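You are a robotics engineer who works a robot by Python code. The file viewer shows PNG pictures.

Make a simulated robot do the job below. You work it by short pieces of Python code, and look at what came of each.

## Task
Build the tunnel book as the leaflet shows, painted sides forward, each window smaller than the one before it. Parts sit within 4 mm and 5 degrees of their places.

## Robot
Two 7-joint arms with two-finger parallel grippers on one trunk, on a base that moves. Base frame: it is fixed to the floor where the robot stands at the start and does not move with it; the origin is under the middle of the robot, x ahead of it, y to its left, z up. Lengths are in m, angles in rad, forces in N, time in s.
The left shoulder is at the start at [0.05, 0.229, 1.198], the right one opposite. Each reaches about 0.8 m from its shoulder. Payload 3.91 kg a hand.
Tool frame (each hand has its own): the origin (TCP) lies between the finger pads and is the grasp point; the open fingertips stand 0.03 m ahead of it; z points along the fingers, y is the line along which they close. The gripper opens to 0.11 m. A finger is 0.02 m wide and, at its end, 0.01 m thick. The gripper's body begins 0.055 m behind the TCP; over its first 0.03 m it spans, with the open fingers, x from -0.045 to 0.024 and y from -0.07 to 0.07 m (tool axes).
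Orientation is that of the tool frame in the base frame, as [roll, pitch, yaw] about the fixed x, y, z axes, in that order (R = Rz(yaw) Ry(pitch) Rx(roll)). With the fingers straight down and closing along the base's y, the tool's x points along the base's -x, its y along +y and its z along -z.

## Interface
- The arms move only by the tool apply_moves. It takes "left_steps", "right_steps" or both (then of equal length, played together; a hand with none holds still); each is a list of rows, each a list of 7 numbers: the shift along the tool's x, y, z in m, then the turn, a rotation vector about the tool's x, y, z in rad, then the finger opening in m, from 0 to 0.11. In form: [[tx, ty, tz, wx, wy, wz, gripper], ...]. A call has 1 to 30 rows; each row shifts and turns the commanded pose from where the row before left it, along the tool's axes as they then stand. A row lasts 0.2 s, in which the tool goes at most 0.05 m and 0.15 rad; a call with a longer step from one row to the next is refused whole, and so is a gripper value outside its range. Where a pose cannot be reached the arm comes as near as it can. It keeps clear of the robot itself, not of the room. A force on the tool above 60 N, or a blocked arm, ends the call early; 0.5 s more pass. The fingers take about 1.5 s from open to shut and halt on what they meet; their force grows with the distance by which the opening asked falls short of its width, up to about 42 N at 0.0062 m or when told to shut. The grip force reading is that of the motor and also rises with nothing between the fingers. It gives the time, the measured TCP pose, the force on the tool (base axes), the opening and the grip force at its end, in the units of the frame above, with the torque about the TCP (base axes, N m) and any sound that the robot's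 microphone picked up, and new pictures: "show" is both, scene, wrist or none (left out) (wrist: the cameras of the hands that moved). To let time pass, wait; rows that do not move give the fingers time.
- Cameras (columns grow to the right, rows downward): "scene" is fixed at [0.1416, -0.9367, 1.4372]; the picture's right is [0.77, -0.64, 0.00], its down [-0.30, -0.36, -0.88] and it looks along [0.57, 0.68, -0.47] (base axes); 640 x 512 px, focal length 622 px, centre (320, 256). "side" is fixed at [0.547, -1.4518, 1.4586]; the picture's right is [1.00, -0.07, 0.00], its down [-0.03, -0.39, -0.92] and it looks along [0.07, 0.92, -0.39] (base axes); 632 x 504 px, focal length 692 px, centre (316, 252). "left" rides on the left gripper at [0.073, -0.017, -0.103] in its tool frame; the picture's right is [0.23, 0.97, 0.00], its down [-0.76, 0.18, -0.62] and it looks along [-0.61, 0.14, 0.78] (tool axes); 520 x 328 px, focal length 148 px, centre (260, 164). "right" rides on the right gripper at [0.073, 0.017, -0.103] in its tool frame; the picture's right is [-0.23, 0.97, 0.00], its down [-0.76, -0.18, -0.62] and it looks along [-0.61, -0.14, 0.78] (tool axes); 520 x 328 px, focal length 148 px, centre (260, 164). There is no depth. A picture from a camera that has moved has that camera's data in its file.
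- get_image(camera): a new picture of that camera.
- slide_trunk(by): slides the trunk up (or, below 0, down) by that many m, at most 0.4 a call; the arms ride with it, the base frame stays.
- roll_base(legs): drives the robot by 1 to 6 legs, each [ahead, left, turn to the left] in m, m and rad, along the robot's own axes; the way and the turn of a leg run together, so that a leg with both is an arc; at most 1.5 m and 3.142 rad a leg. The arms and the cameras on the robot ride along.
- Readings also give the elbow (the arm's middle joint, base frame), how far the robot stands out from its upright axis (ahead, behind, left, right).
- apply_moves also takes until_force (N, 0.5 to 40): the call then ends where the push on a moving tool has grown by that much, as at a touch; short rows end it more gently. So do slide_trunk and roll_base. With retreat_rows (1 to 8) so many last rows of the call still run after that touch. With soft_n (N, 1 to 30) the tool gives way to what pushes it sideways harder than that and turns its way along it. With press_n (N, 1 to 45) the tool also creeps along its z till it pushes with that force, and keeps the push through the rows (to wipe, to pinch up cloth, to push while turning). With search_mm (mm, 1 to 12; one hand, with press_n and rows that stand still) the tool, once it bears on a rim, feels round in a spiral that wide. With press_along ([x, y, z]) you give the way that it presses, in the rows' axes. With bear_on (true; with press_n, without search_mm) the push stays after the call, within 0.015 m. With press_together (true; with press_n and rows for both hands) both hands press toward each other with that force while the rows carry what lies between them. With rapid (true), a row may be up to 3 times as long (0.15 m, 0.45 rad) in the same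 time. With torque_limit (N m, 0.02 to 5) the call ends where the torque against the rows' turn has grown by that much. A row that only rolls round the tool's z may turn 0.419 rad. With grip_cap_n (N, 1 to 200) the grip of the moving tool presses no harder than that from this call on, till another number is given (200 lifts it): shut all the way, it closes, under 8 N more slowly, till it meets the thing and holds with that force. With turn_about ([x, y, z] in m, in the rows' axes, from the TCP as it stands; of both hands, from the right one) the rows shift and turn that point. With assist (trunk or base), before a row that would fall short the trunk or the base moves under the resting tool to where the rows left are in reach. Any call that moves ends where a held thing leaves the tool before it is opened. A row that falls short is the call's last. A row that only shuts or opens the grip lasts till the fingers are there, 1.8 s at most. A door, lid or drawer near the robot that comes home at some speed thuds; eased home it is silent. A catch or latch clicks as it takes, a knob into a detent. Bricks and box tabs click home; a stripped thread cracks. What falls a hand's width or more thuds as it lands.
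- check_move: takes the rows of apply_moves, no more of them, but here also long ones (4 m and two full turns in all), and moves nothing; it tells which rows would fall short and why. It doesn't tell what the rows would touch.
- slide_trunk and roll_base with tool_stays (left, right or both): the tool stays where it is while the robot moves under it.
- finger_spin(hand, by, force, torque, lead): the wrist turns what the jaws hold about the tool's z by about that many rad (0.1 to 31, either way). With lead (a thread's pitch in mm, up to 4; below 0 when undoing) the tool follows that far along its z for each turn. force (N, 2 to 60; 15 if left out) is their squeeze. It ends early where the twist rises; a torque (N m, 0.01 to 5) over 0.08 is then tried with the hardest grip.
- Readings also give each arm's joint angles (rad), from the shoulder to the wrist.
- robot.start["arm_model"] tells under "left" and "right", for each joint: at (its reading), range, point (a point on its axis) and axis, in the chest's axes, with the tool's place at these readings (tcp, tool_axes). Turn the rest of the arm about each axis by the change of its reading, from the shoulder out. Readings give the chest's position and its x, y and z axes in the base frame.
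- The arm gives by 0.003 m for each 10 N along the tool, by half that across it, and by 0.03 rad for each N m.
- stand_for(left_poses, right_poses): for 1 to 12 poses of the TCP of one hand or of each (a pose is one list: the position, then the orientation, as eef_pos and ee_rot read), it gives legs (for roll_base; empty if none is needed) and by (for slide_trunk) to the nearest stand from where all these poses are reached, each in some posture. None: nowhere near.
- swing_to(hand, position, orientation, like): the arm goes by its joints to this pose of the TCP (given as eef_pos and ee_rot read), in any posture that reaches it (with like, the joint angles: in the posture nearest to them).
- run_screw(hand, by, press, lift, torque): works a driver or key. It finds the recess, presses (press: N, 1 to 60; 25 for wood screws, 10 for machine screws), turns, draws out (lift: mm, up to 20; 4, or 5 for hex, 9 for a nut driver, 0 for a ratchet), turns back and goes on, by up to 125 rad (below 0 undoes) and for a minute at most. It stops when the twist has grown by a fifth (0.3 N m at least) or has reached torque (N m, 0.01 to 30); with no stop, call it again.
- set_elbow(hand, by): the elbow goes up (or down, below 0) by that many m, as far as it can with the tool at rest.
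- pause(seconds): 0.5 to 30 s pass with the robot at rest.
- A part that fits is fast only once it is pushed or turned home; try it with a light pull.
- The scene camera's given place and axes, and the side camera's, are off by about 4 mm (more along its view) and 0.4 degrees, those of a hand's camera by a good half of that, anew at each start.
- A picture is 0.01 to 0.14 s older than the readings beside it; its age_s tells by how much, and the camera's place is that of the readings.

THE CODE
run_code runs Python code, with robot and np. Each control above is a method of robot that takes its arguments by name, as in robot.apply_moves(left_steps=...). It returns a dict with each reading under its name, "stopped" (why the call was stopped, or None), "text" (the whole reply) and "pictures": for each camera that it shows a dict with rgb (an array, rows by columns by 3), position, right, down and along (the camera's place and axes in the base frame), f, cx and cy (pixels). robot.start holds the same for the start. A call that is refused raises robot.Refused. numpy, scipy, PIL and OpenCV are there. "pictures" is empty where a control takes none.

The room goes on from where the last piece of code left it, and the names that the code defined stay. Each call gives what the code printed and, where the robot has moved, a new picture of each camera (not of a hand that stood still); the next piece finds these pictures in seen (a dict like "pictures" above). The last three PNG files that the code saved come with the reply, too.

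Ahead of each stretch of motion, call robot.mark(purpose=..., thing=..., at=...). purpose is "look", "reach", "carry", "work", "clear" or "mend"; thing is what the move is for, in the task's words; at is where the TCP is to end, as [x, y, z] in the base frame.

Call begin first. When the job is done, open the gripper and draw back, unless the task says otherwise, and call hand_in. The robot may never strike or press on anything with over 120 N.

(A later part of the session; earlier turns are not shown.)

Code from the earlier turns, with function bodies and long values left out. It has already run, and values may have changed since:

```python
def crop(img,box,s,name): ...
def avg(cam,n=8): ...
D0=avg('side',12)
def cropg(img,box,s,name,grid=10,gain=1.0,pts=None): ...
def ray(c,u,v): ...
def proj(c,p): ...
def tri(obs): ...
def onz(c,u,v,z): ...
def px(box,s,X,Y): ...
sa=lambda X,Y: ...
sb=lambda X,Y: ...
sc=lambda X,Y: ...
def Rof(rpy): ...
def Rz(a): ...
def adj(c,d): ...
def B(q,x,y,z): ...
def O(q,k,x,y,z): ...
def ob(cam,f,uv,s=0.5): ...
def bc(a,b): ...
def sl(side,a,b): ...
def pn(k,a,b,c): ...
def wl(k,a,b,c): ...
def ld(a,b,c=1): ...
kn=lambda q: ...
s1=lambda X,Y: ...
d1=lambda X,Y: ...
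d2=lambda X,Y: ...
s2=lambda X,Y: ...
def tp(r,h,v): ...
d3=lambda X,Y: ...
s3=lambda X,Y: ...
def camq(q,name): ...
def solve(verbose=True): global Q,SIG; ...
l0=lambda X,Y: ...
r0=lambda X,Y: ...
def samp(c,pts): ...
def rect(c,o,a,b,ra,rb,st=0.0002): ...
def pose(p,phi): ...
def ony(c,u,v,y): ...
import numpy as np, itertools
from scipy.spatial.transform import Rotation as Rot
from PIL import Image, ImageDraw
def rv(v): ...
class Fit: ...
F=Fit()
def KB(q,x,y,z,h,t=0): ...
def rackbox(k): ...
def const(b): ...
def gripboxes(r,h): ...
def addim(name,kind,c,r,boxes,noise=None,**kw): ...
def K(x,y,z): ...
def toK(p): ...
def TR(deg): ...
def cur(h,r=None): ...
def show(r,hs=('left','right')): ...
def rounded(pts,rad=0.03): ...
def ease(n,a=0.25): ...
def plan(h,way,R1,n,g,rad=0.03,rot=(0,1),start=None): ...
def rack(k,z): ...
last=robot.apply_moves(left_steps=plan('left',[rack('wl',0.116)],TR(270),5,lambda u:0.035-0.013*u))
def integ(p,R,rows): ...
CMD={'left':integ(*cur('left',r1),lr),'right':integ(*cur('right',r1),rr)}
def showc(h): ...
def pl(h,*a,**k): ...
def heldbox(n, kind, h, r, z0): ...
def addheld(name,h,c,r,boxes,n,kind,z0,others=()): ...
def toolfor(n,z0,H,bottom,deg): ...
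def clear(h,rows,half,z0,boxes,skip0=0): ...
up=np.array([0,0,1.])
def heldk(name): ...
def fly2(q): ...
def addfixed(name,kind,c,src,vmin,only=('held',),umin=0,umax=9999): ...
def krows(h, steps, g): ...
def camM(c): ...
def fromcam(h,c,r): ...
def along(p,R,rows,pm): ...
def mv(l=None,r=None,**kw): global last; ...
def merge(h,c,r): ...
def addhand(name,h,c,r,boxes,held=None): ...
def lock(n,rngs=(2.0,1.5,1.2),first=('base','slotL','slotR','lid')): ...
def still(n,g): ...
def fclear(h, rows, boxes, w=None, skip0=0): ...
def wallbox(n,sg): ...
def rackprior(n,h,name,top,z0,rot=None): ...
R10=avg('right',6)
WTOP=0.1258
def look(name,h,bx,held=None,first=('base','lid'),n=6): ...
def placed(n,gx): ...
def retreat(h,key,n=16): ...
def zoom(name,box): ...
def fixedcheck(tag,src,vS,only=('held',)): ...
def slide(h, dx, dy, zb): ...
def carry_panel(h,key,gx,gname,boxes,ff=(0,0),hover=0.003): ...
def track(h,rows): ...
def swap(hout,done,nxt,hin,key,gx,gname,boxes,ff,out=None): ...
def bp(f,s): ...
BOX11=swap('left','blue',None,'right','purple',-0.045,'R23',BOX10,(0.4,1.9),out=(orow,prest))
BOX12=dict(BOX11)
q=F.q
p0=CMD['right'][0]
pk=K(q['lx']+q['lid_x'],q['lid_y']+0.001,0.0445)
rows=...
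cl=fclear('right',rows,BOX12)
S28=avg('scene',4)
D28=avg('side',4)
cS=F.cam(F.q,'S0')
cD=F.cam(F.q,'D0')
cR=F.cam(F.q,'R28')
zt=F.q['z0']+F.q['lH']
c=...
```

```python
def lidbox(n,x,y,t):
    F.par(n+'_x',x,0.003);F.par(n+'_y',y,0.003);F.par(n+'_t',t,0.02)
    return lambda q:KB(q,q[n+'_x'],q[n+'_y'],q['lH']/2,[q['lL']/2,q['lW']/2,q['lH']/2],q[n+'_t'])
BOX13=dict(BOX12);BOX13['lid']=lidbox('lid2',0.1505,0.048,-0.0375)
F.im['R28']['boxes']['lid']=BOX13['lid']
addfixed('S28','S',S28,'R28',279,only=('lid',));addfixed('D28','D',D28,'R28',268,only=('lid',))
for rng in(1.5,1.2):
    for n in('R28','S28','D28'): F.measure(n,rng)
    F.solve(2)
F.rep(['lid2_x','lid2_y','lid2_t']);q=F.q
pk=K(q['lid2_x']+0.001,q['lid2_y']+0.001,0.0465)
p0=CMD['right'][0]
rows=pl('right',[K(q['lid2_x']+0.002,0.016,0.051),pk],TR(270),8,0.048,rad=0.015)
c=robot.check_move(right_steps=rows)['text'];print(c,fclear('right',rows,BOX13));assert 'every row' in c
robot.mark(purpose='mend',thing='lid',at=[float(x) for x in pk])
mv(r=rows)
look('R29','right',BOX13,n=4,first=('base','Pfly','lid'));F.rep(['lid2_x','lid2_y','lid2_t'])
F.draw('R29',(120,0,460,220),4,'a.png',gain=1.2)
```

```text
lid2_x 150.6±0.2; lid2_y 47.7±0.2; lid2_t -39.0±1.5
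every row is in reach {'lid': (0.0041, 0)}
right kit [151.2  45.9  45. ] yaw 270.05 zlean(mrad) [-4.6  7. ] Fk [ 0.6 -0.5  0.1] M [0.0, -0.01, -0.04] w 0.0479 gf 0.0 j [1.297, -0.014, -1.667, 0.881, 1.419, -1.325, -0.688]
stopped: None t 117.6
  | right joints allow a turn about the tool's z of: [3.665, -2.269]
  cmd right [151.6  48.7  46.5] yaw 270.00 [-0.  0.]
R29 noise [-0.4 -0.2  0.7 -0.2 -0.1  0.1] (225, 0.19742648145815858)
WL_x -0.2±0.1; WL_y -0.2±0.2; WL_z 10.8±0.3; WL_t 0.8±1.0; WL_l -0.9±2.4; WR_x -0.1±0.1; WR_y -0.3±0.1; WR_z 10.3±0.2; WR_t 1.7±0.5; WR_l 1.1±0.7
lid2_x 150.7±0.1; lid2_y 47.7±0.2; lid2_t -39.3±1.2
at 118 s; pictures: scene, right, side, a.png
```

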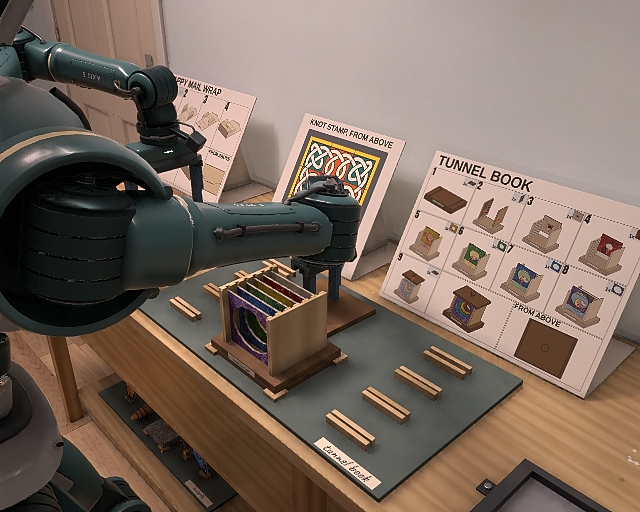

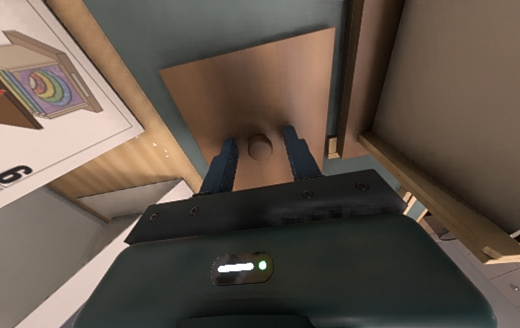

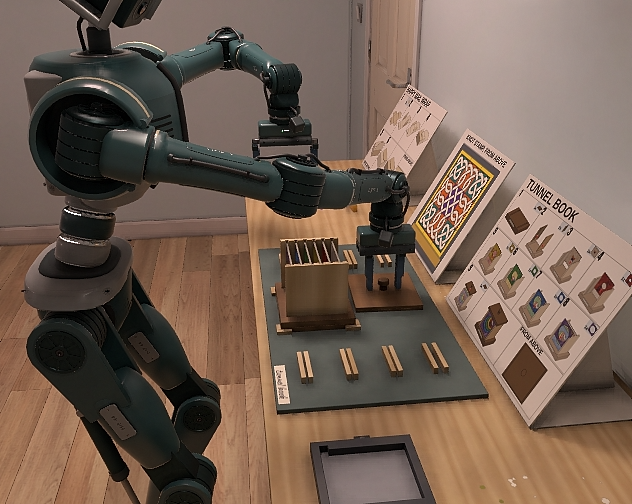

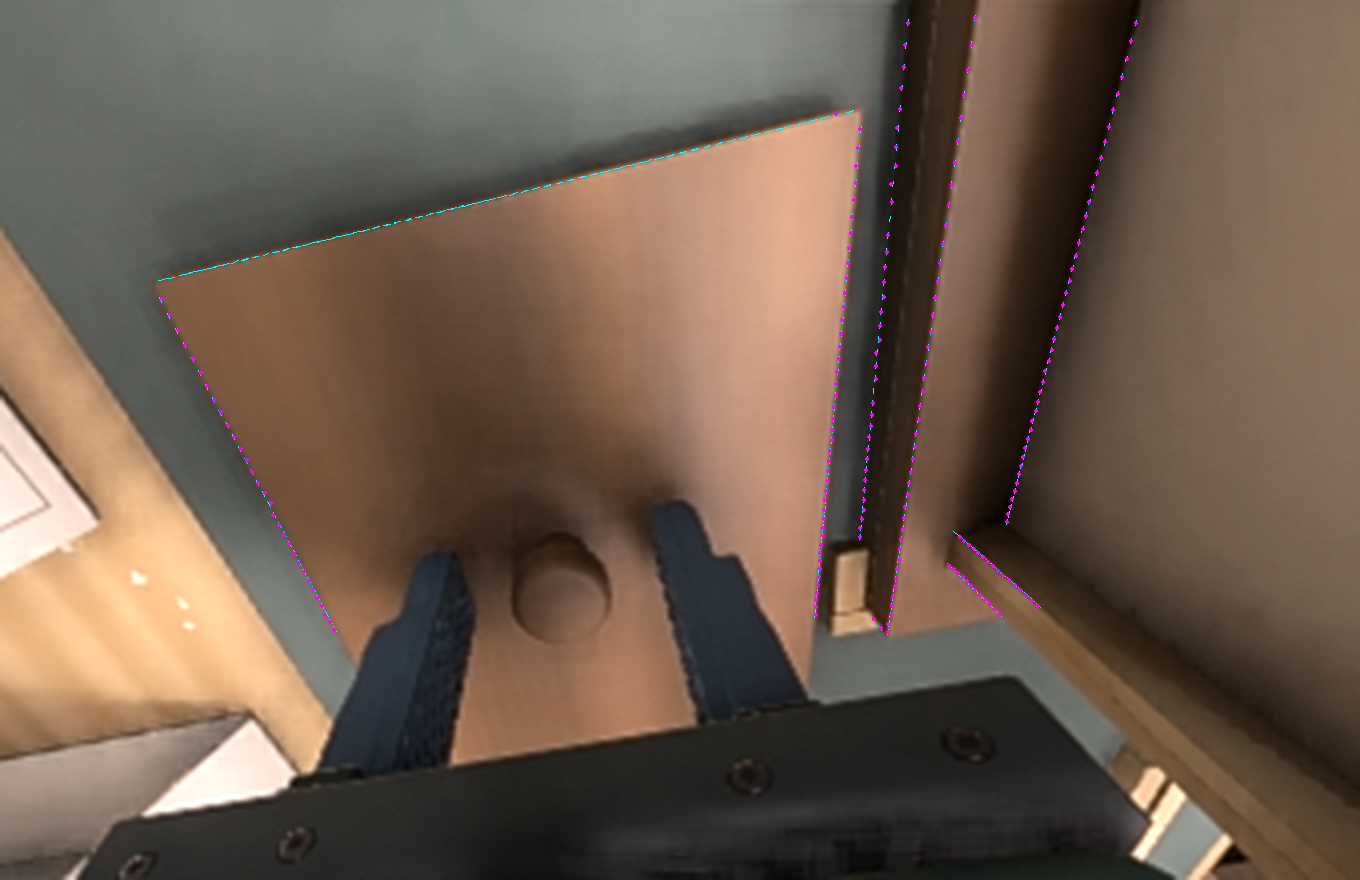

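```python
def heldbox(n,kind,h,r,z0):
    p,R=cur(h,r)
    def f(q,noise):
        hh=np.array([q['wT']/2,q['wL']/2,q['wH']/2] if kind=='w' else [q['lL']/2,q['lW']/2,q['lH']/2] if kind=='l' else [q['pT']/2,q['pW']/2,q['pH']/2])
        d=Fit.v6(q,n);e=Fit.v6(q,noise);Rt=rv(e[3:])@R;Ro=Rt@rv(d[3:])
        return (p+e[:3]+Rt@d[:3]+Ro@np.array([0,0,z0+hh[2]]),Ro@np.array([[0,1,0],[1,0,0],[0,0,-1]]),hh)
    return f
robot.mark(purpose='reach',thing='lid',at=[float(x) for x in CMD['right'][0]])
mv(r=still(1,0.0))
assert 0.017<last['right_grip_width']<0.027
q=F.q;r=F.im['R29']['r'];p,R=cur('right',r);e=Fit.v6(q,'nR29_');p=p+e[:3];R=rv(e[3:])@R
d=R.T@(K(q['lid2_x'],q['lid2_y'],q['lH'])-p)-[0,0,0.035];w=Rot.from_matrix(R.T@TR(270+np.degrees(q['lid2_t']))).as_rotvec();print(d*1000,w*1000)
for i,(m,s) in enumerate([(d[0],0.001),(0,0.0006),(d[2],0.0005),(0,0.005),(w[1],0.004),(w[2],0.02)]): F.par(f'hlid{i}',m,s)
BOX14={k:v for k,v in BOX13.items() if k!='lid'}
look('R30','right',BOX14,('hlid','l',0.035),first=('base','Pfly'),n=4)
pT,RT=toolfor('hlid',0.035,q['lH'],K(0.0003,0.0015,WTOP+0.005),270)
p0=CMD['right'][0];k0=toK(p0);kT=toK(pT)
rows=pl('right',[K(k0[0]+0.006,k0[1]-0.005,0.212),K(kT[0],kT[1],0.212),pT],RT,19,0.0,rad=[0.035,0.03],rot=(0.1,0.7))
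cl=clear('right',rows[:-4],[0.076,0.067,0.0106],0.035,BOX14);print(cl)
c=robot.check_move(right_steps=rows)['text'];print(c)
assert 'every row' in c and min(v[0] for v in cl.values())>0.009
robot.mark(purpose='carry',thing='lid',at=[float(x) for x in pT])
mv(r=rows)
look('R31','right',BOX14,('hlid','l',0.035),first=('held',))
F.draw('R31',(100,0,440,220),4,'a.png',gain=1.2)
S31=avg('scene',4);D31=avg('side',4)
addfixed('S31','S',S31,'R31',262);addfixed('D31','D',D31,'R31',226)
F.draw('S31',(200,245,355,400),8,'b.png');F.draw('D31',(265,215,375,340),10,'c.png')
```

```text
right kit [151.3  46.1  45. ] yaw 270.05 zlean(mrad) [-4.6  7. ] Fk [-0.8 -0.8 -1.2] M [0.04, -0.03, 0.04] w 0.0227 gf 42.1 j [1.297, -0.014, -1.667, 0.881, 1.421, -1.325, -0.688]
stopped: None t 118.4
  | left_mean force: [0.32, -0.13, -0.08]
  | right_mean force: [0.29, 0.25, 0.09]
  | right joints allow a turn about the tool's z of: [3.665, -2.269]
  cmd right [151.6  48.7  46.6] yaw 270.00 [-0.  0.]
[-1.0597  0.0717  0.0851] [ 3.4179  6.9233 39.6386]
R30 noise [-0.4 -0.1  0.4  0.   0.2 -0.2] (237, 0.15519394506612472)
hlid0 -1.0±0.3; hlid1 -0.1±0.3; hlid2 0.2±0.3; hlid3 0.1±4.4; hlid4 7.3±2.9; hlid5 38.0±1.9
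bottom centre [150.91  47.74  -0.44] up lean [ 3.7 -0. ] long axis [ -37.8 -999.3    0.1]
WL_x -0.2±0.1; WL_y -0.2±0.1; WL_z 10.8±0.3; WL_t 1.0±0.9; WL_l -0.6±2.4; WR_x -0.1±0.1; WR_y -0.3±0.1; WR_z 10.3±0.2; WR_t 1.7±0.5; WR_l 1.1±0.7
{'base': (np.float64(0.0148), 0), 'WL': (np.float64(0.027), 0), 'WR': (np.float64(0.038), 14), 'Pfly': (np.float64(0.0384), 1)}
every row is in reach
right kit [  0.6  -1.2 174.4] yaw 272.06 zlean(mrad) [-2.1 13.9] Fk [ 0.4  0.1 -2. ] M [0.02, -0.03, 0.0] w 0.0227 gf 41.7 j [1.522, 0.419, -1.6, 1.894, 1.517, -1.525, -0.173]
stopped: None t 122.5
  | right joints allow a turn about the tool's z of: [3.142, -2.793]
  cmd right [  0.3   0.5 176.6] yaw 272.18 [-0.2  7.3]
R31 noise [-0.2 -0.8 -0.  -0.5  0.2  0.5] (135, 0.39630667423734905)
hlid0 -1.1±0.3; hlid1 -0.1±0.3; hlid2 0.2±0.3; hlid3 0.3±4.4; hlid4 10.2±2.4; hlid5 38.6±1.5
bottom centre [  0.56  -0.61 129.02] up lean [ 1.4 -2.7] long axis [   -2.5 -1000.     -2.7]
WL_x -0.2±0.1; WL_y -0.2±0.1; WL_z 10.8±0.3; WL_t 1.0±0.9; WL_l -0.6±2.4; WR_x -0.1±0.1; WR_y -0.3±0.1; WR_z 10.3±0.2; WR_t 1.7±0.5; WR_l 1.0±0.7
at 123 s; pictures: scene, right, side, a.png, b.png, c.png
```

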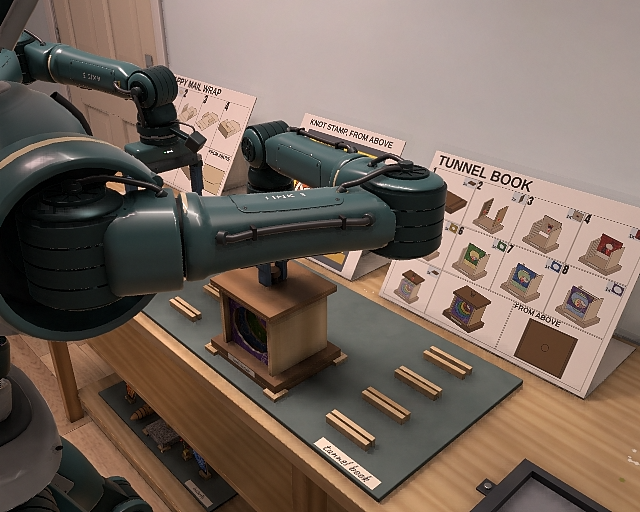

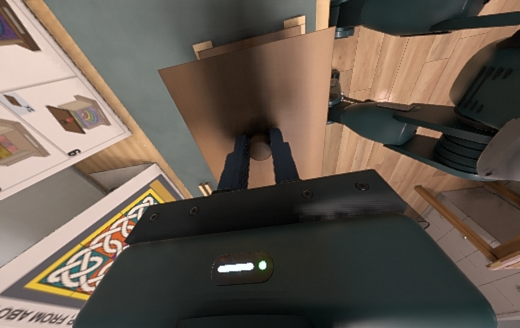

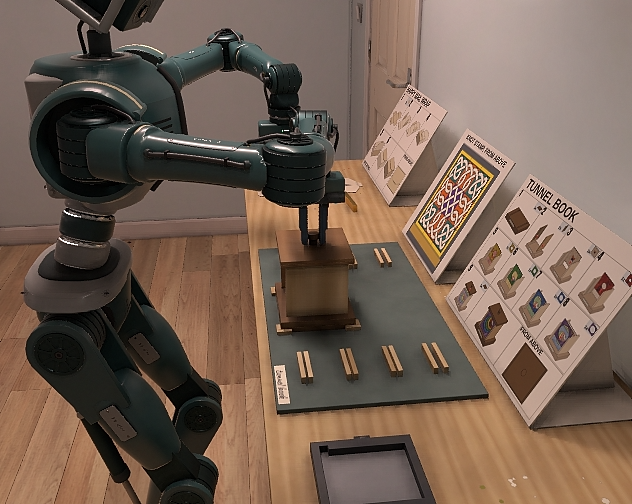

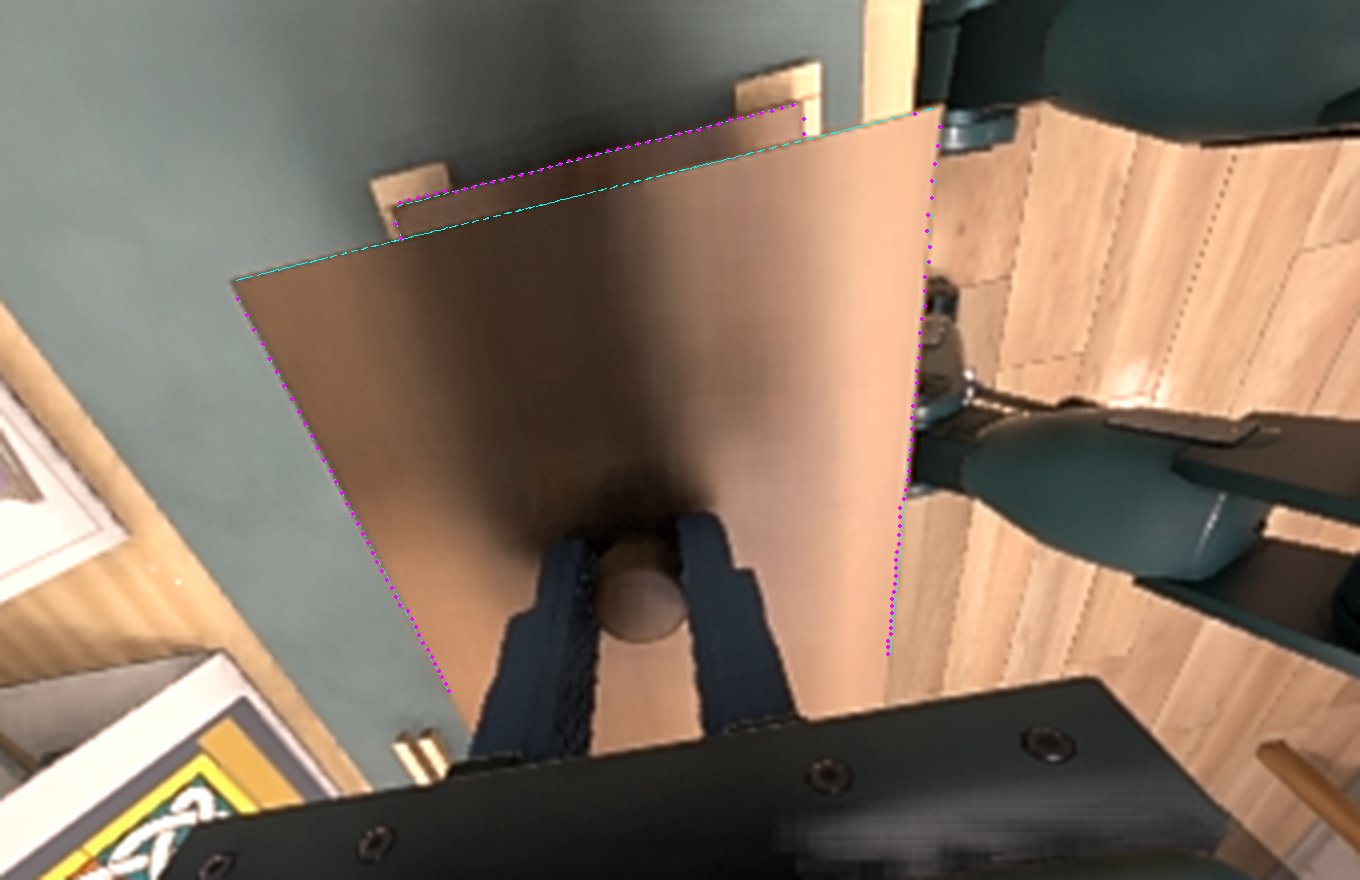

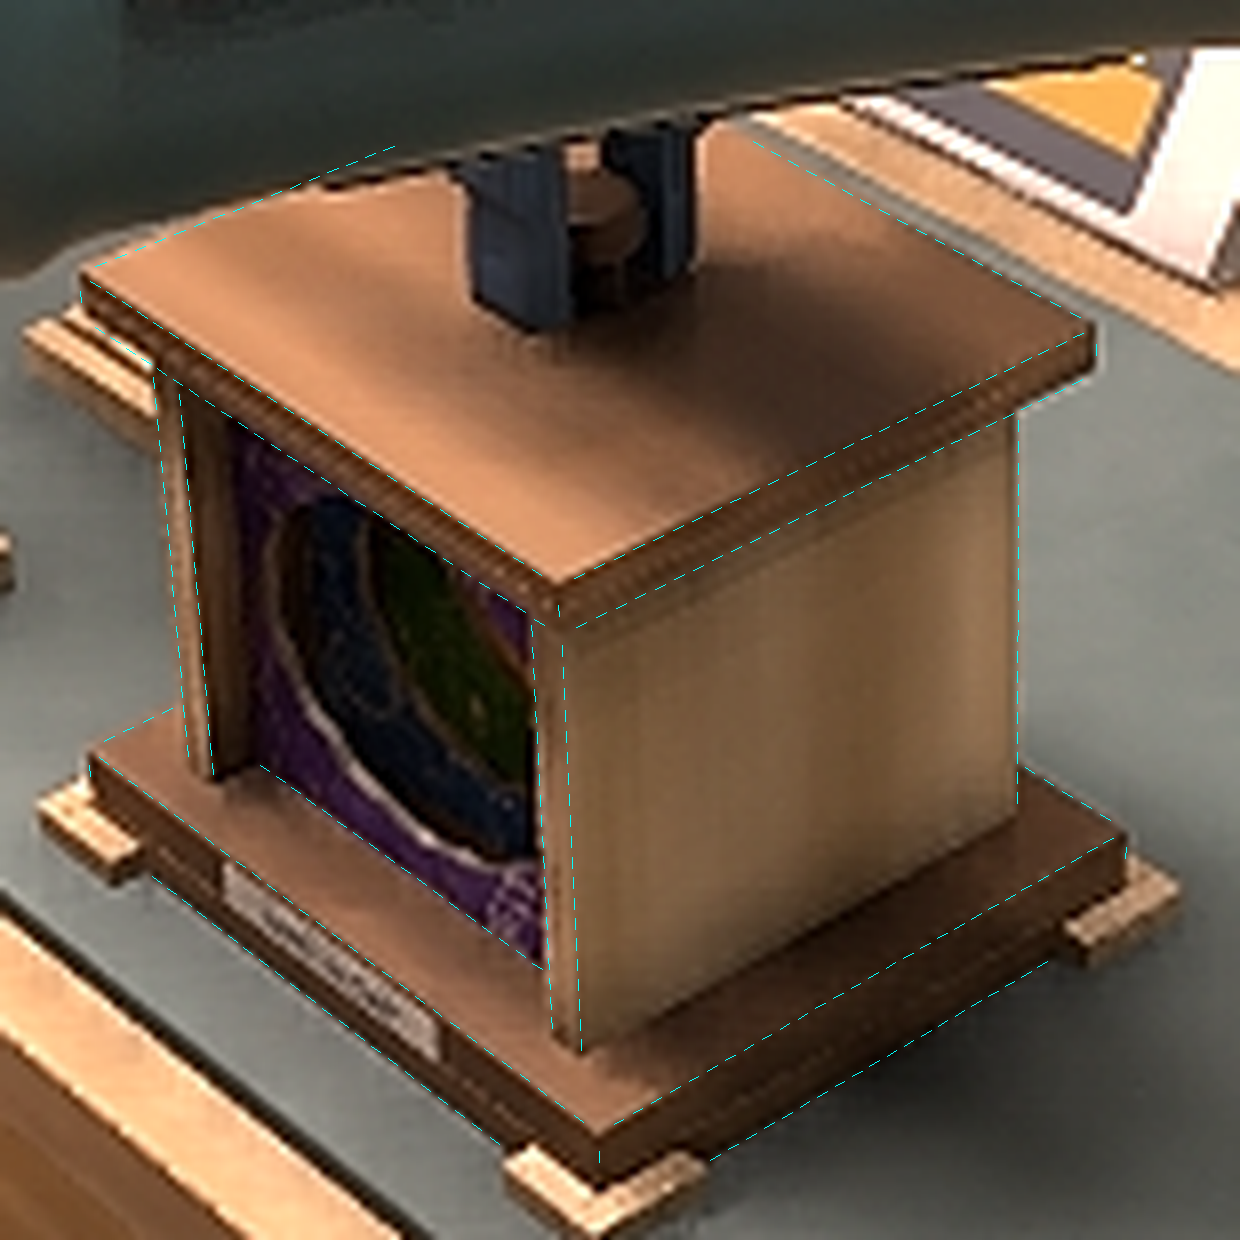

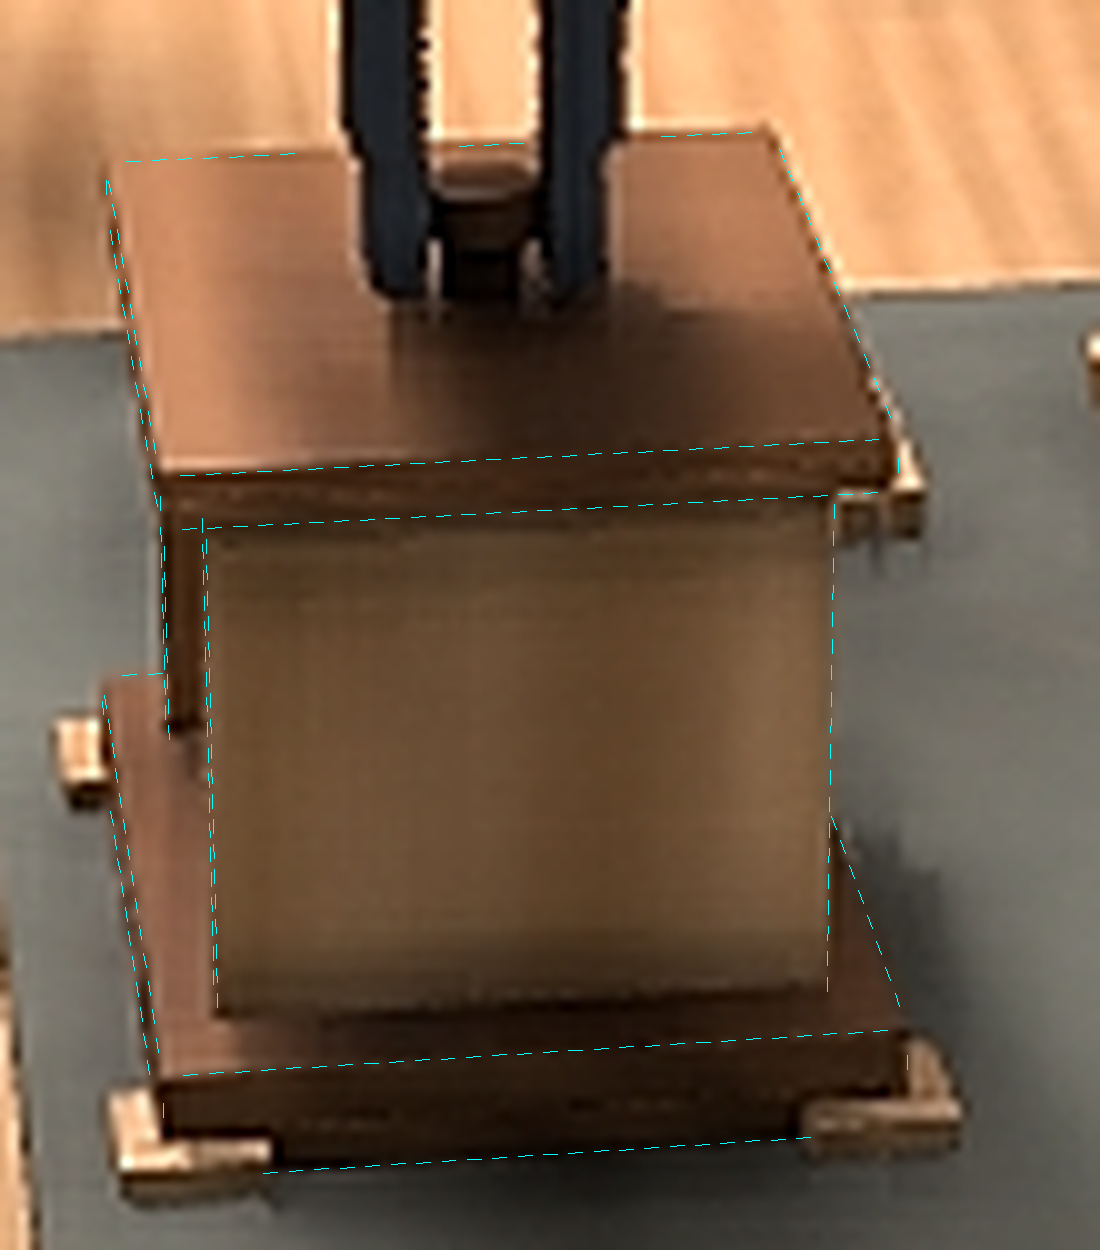

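```python
m=F.im['S31']['mask'];m[:]=False
for u in range(200,360): m[int(283-(u-200)*0.19):,u]=True
F.im['D31']['filt']=F.im['S31']['filt']=lambda e:e[0] in('held',)
for rng in(1.2,1.0):
    F.measure('S31',rng);F.measure('D31',rng);F.solve(2)
heldk('R31');F.rep([f'hlid{i}' for i in range(6)]);F.rep([f'nR31_{i}' for i in range(6)]);print(F.im['S31']['rms'],F.im['D31']['rms'])
```

```text
bottom centre [  0.5   -0.54 129.78] up lean [ 1.5 -5. ] long axis [   -3.9 -1000.     -5. ]
hlid0 -1.1±0.2; hlid1 -0.2±0.2; hlid2 0.1±0.3; hlid3 0.2±2.0; hlid4 7.9±1.6; hlid5 39.7±1.3
nR31_0 -0.3±0.2; nR31_1 -0.8±0.2; nR31_2 0.6±0.2; nR31_3 -0.5±0.9; nR31_4 0.1±0.9; nR31_5 0.2±0.9
(116, 0.14165368568035902) (65, 0.27839036471159534)
at 123 s; pictures: none, as the robot has not moved
```

```python
robot.mark(purpose='carry',thing='lid',at=[float(x) for x in K(0,0,0.167)])
mv(r=krows('right',[(-0.6,0.25,-0.8,0,0,4)]+[(0,0,-1.2)]*12,0.0),until_force=6)
look('R32','right',BOX14,('hlid','l',0.035),first=('held',),n=4)
S32=avg('scene',4);D32=avg('side',4)
addfixed('S32','S',S32,'R32',262);addfixed('D32','D',D32,'R32',228);F.im['S32']['mask']=m
for rng in(1.5,1.0):
    F.measure('S32',rng);F.measure('D32',rng);F.solve(2)
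heldk('R32')
F.draw('S32',(200,245,355,400),7,'b.png');F.draw('D32',(265,215,375,340),9,'c.png')
```

```text
right kit [ -0.3  -2.3 167.4] yaw 272.52 zlean(mrad) [-2.2 12.9] Fk [-0.5  0.1  0.3] M [-0.03, 0.04, 0.02] w 0.0227 gf 42.2 j [1.504, 0.417, -1.611, 1.892, 1.497, -1.515, -0.18]
stopped: stopped in row 12 (right hand): the force on the tool changed by as much as was asked; the commanded pose now lies on the row's line, as far along as the tool got t 125.3
  | right joints allow a turn about the tool's z of: [3.142, -2.793]
  | stopped in row 12 (right hand): the force on the tool changed by as much as was asked; the commanded pose now lies on the row's line, as far along as the tool got
  cmd right [ -0.3   0.7 167.4] yaw 272.41 [-0.3  7.3]
R32 noise [-0.3  0.6 -0.2  0.4  0.2  0.3] (135, 0.49264638769371405)
hlid0 -1.0±0.2; hlid1 -0.2±0.2; hlid2 0.1±0.3; hlid3 0.3±2.0; hlid4 9.4±1.5; hlid5 40.2±1.2
bottom centre [ -0.44  -0.38 121.15] up lean [ 1.8 -2.9] long axis [    4.6 -1000.     -2.9]
WL_x -0.2±0.1; WL_y -0.2±0.1; WL_z 10.8±0.3; WL_t 1.0±0.9; WL_l -0.6±2.4; WR_x -0.1±0.1; WR_y -0.3±0.1; WR_z 10.3±0.2; WR_t 1.8±0.5; WR_l 1.0±0.7
bottom centre [ -0.63  -0.33 121.15] up lean [ 1.6 -2.3] long axis [    4.4 -1000.     -2.3]
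at 125 s; pictures: scene, right, side, b.png, c.png
```

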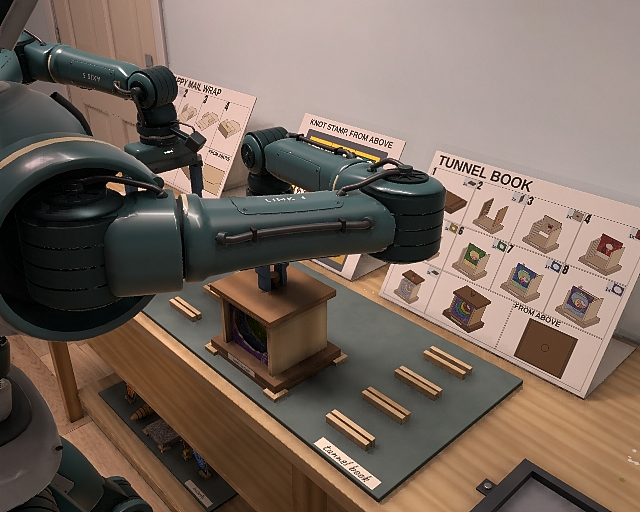

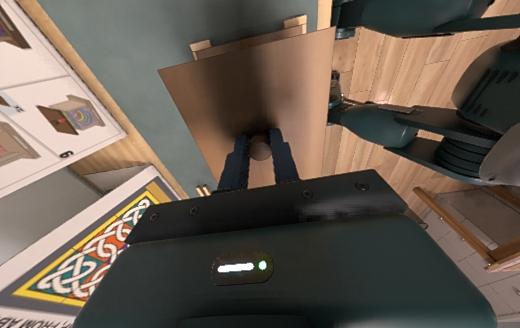

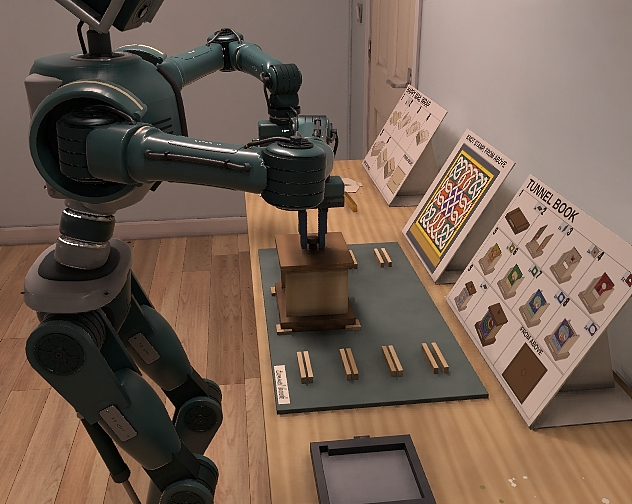

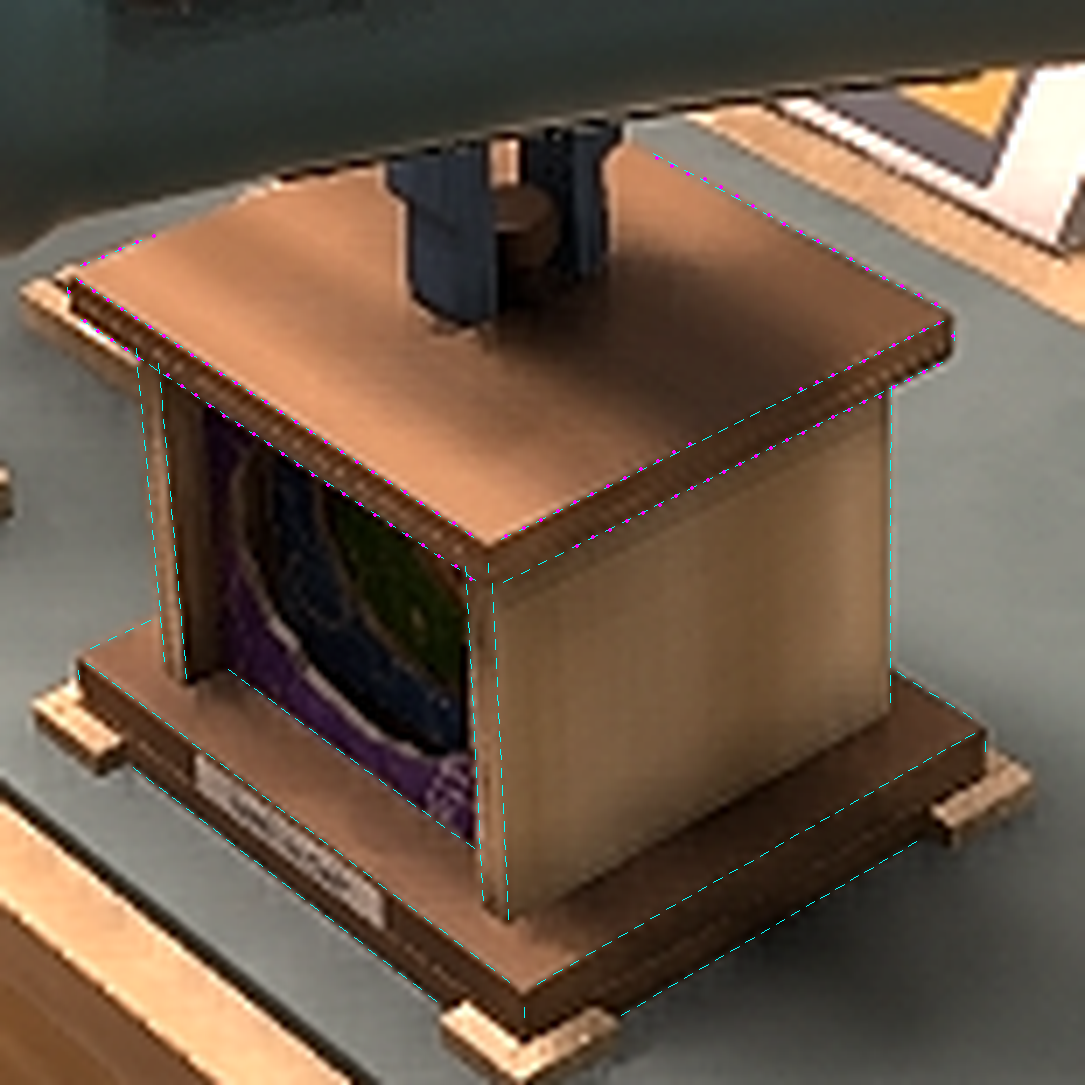

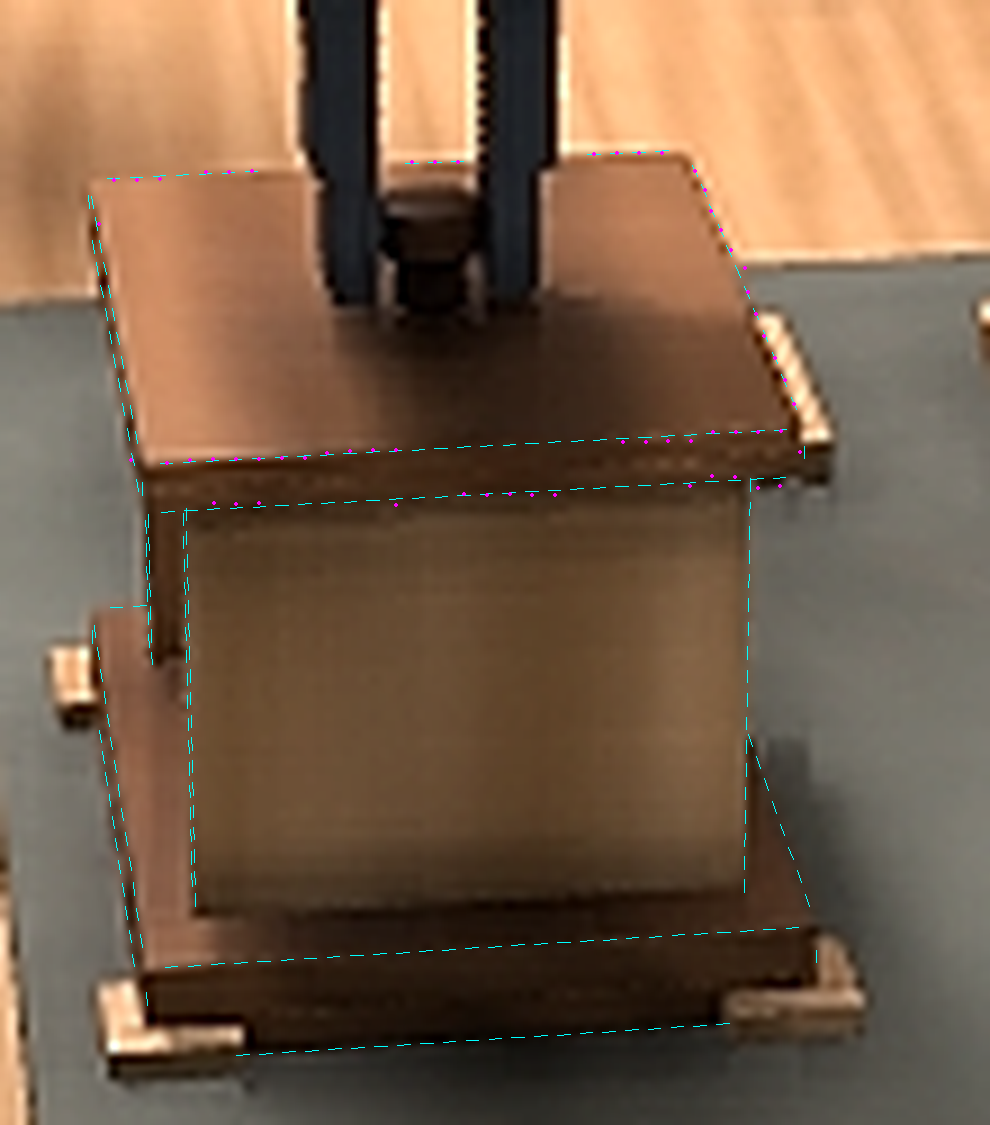

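```python
p0=CMD['right'][0];pe=K(-0.01,-0.09,0.30)
rows=pl('right',[p0+up*0.06,pe],TR(270),9,lambda u:0.045 if u<0.2 else 0.11,rad=0.03,rot=(0.3,1))
c=robot.check_move(right_steps=rows)['text'];print(c);assert 'every row' in c
robot.mark(purpose='clear',thing='lid',at=[float(x) for x in pe])
mv(r=still(1,0.045)+rows)
S33=avg('scene',6);D33=avg('side',6)
F.par6('LID',0.003,0.03)
def lidf(q):
    d=Fit.v6(q,'LID');h=np.array([q['lL']/2,q['lW']/2,q['lH']/2]);c,R,_=KB(q,d[0],d[1],0.121+d[2]+h[2],h);return c,R@rv(d[3:]),h
BOX15=dict(BOX14);BOX15['lid']=lidf
look('R33','right',BOX15,first=('base',),n=4)
addfixed('S33','S',S33,'R33',270,only=('lid','WL','WR','Ppurple'));addfixed('D33','D',D33,'R33',228,only=('lid','WR'))
for rng in(1.5,1.0):
    for n in('S33','D33','R33'): F.measure(n,rng)
    F.solve(2)
F.rep([f'LID{i}' for i in range(6)])
for n in('WL','WR','Pfly','Pred','Pyellow','Pgreen','Pblue','Ppurple'): F.rep([n+'_'+s for s in'xyztl'])
F.draw('R33',(130,0,410,210),5,'a.png');cropg(S33['rgb'],(195,245,355,405),7,'b.png',grid=0,gain=1.4)
dif=np.abs(D33['rgb'].astype(int)-D0['rgb']).max(-1);Image.fromarray(np.clip(dif*3,0,255).astype(np.uint8)).save('c.png')
```

```text
every row is in reach
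right kit [ -9.5 -93.1 298.1] yaw 269.83 zlean(mrad) [-6.6 10. ] Fk [-0.2 -1.1 -0.3] M [0.02, 0.01, 0.04] w 0.1098 gf 0.1 j [1.71, 0.698, -1.407, 2.009, 1.785, -1.745, -0.272]
stopped: None t 128.1
  | right joints allow a turn about the tool's z of: [3.316, -2.618]
  cmd right [-10. -90. 300.] yaw 270.00 [-0. -0.]
R33 noise [ 0.  -0.2  0.  -0.2  0.  -0.1] (159, 0.10966789071807387)
WL_x -0.2±0.1; WL_y -0.2±0.1; WL_z 10.8±0.3; WL_t 1.0±0.9; WL_l -0.6±2.4; WR_x -0.1±0.1; WR_y -0.3±0.1; WR_z 10.3±0.2; WR_t 1.8±0.5; WR_l 1.0±0.7
LID0 -0.3±0.2; LID1 0.4±0.3; LID2 -0.6±0.2; LID3 5.4±1.8; LID4 2.4±2.4; LID5 4.1±2.4
WL_x -0.2±0.1; WL_y -0.2±0.1; WL_z 10.8±0.3; WL_t 1.0±0.9; WL_l -0.5±2.3
WR_x -0.2±0.1; WR_y -0.2±0.1; WR_z 10.3±0.2; WR_t 1.7±0.5; WR_l 0.8±0.7
Pfly_x 44.9±0.1; Pfly_y 0.0±0.5; Pfly_z 21.9±0.1; Pfly_t 2.6±0.9; Pfly_l -1.5±1.6
Pred_x 27.0±0.3; Pred_y 0.0±0.5; Pred_z 22.0±0.2; Pred_t 2.0±1.2; Pred_l -5.7±3.4
Pyellow_x 9.3±0.2; Pyellow_y -0.0±0.5; Pyellow_z 21.7±0.2; Pyellow_t 0.2±1.4; Pyellow_l -1.7±2.0
Pgreen_x -9.1±0.4; Pgreen_y -0.0±0.5; Pgreen_z 21.9±0.3; Pgreen_t 0.7±2.0; Pgreen_l -3.1±4.4
Pblue_x -27.1±0.4; Pblue_y -0.0±0.5; Pblue_z 21.8±0.5; Pblue_t 0.8±4.1; Pblue_l -2.4±4.7
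Ppurple_x -44.9±0.3; Ppurple_y 0.0±0.5; Ppurple_z 22.0±0.4; Ppurple_t 1.1±4.5; Ppurple_l 0.0±8.0
at 128 s; pictures: scene, right, side, a.png, b.png, c.png
```

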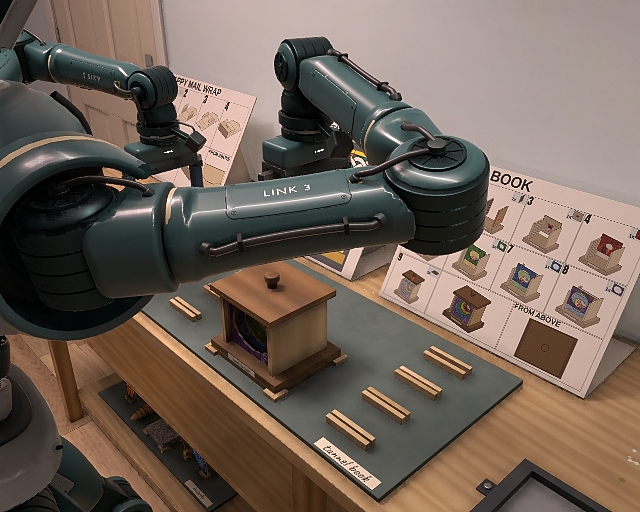

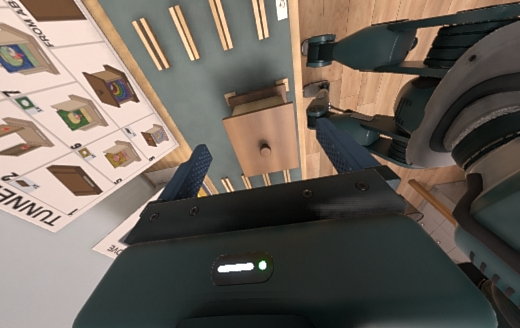

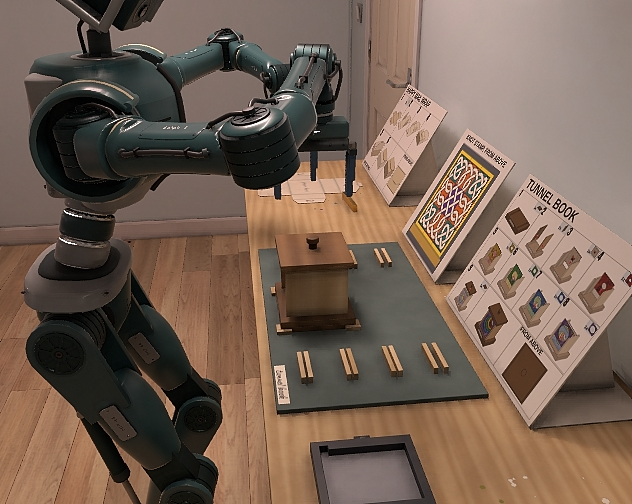

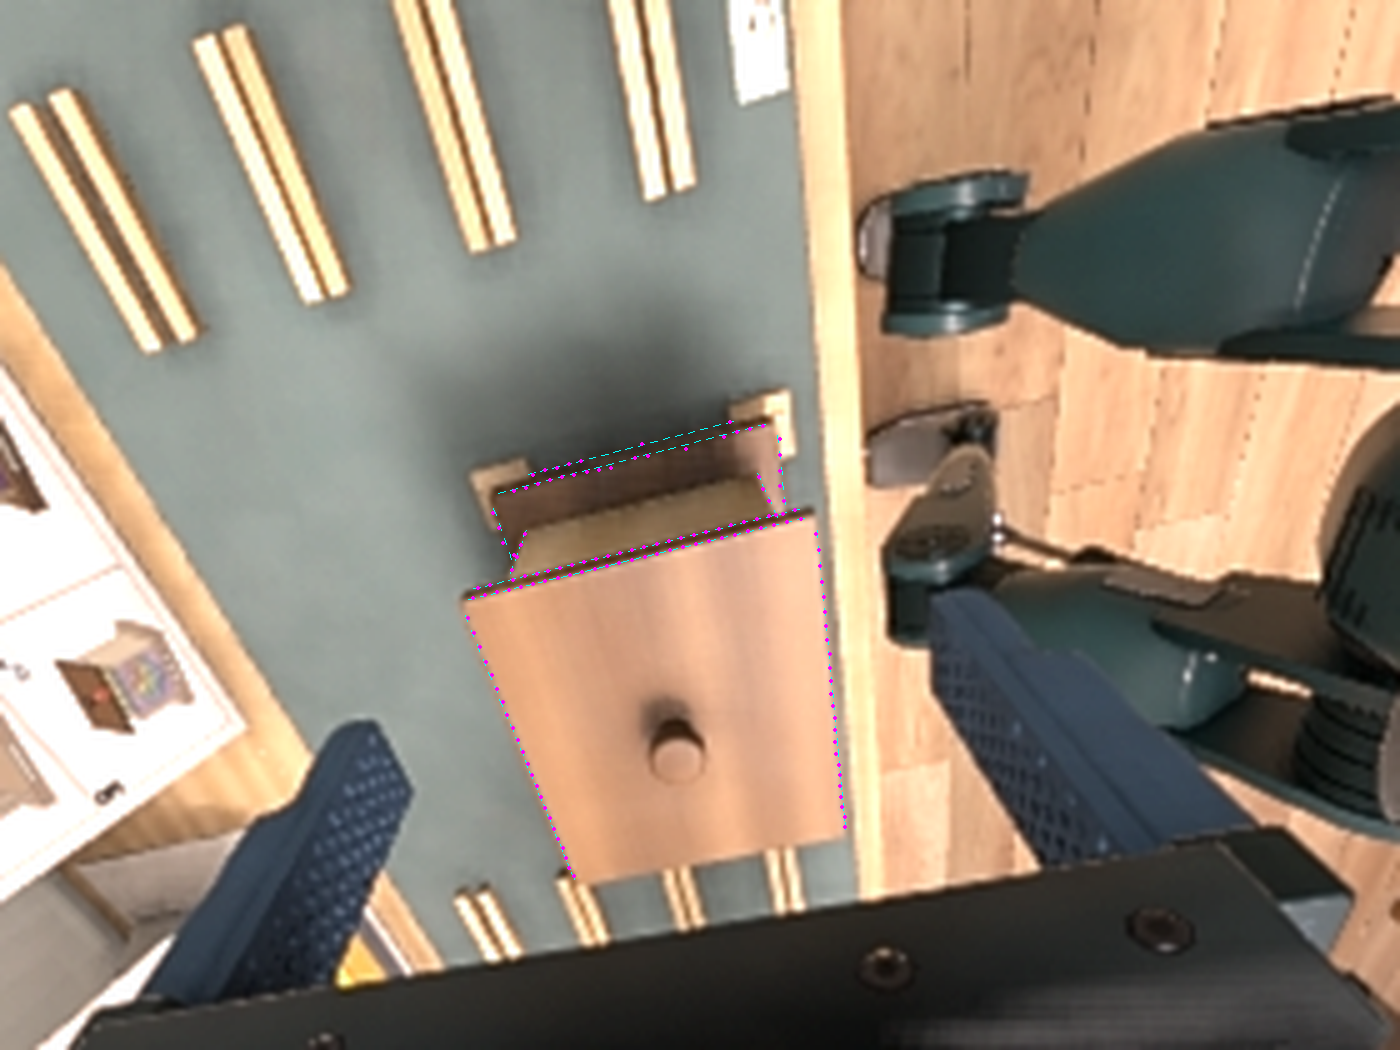

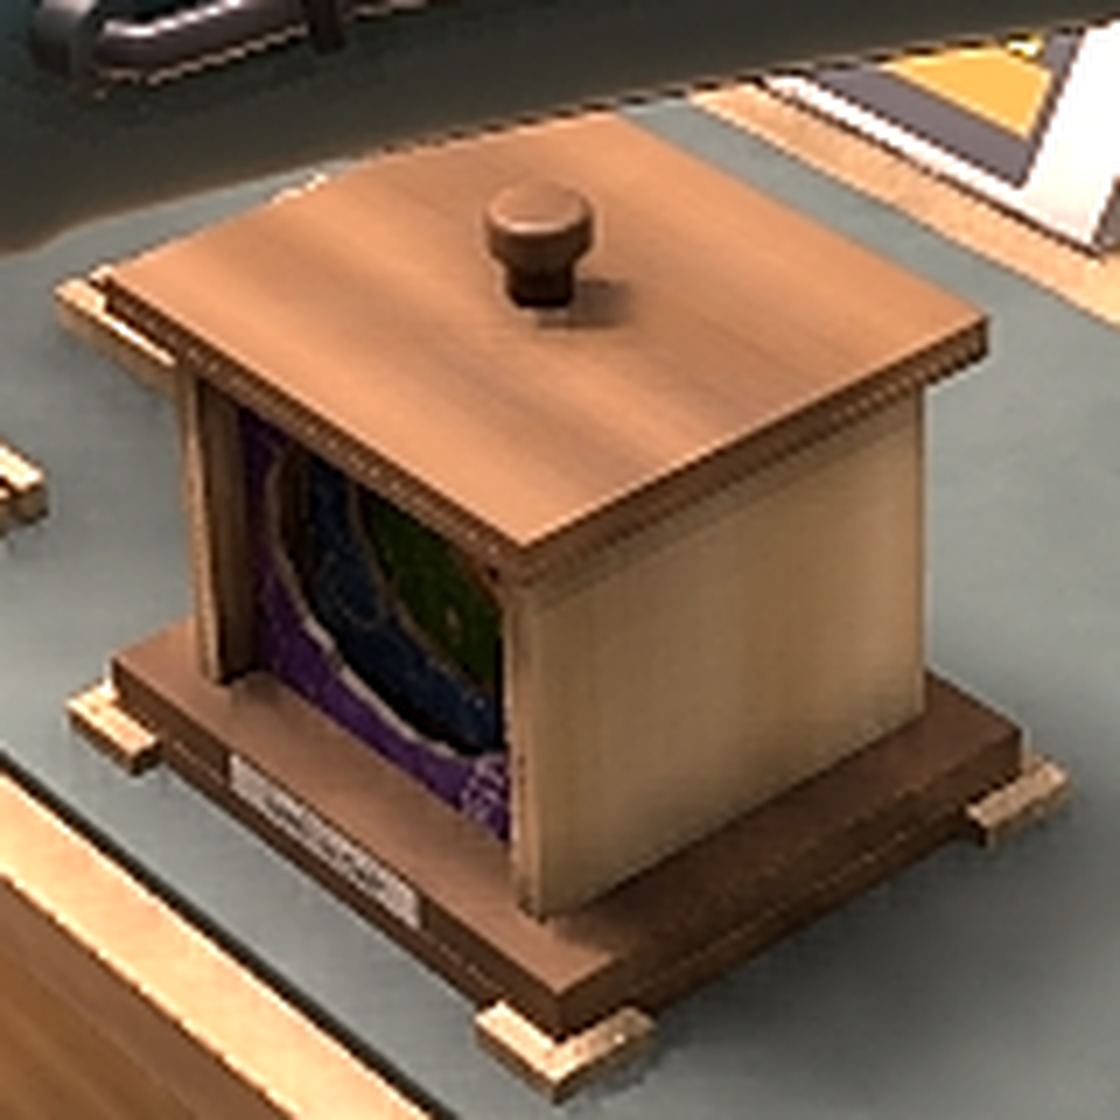

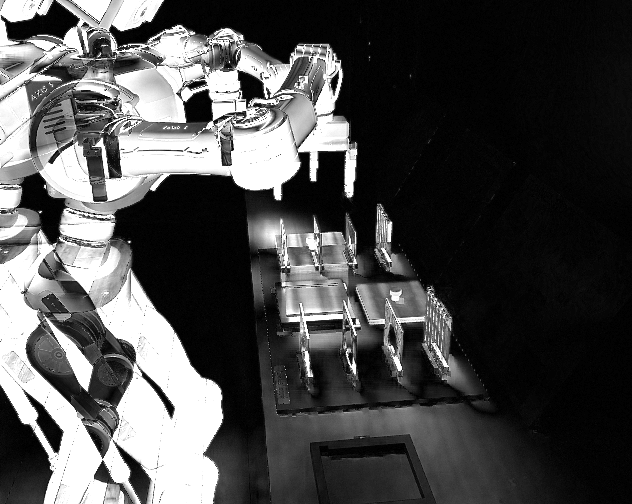

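Request:
hand_in()

```text
Handed in.
```

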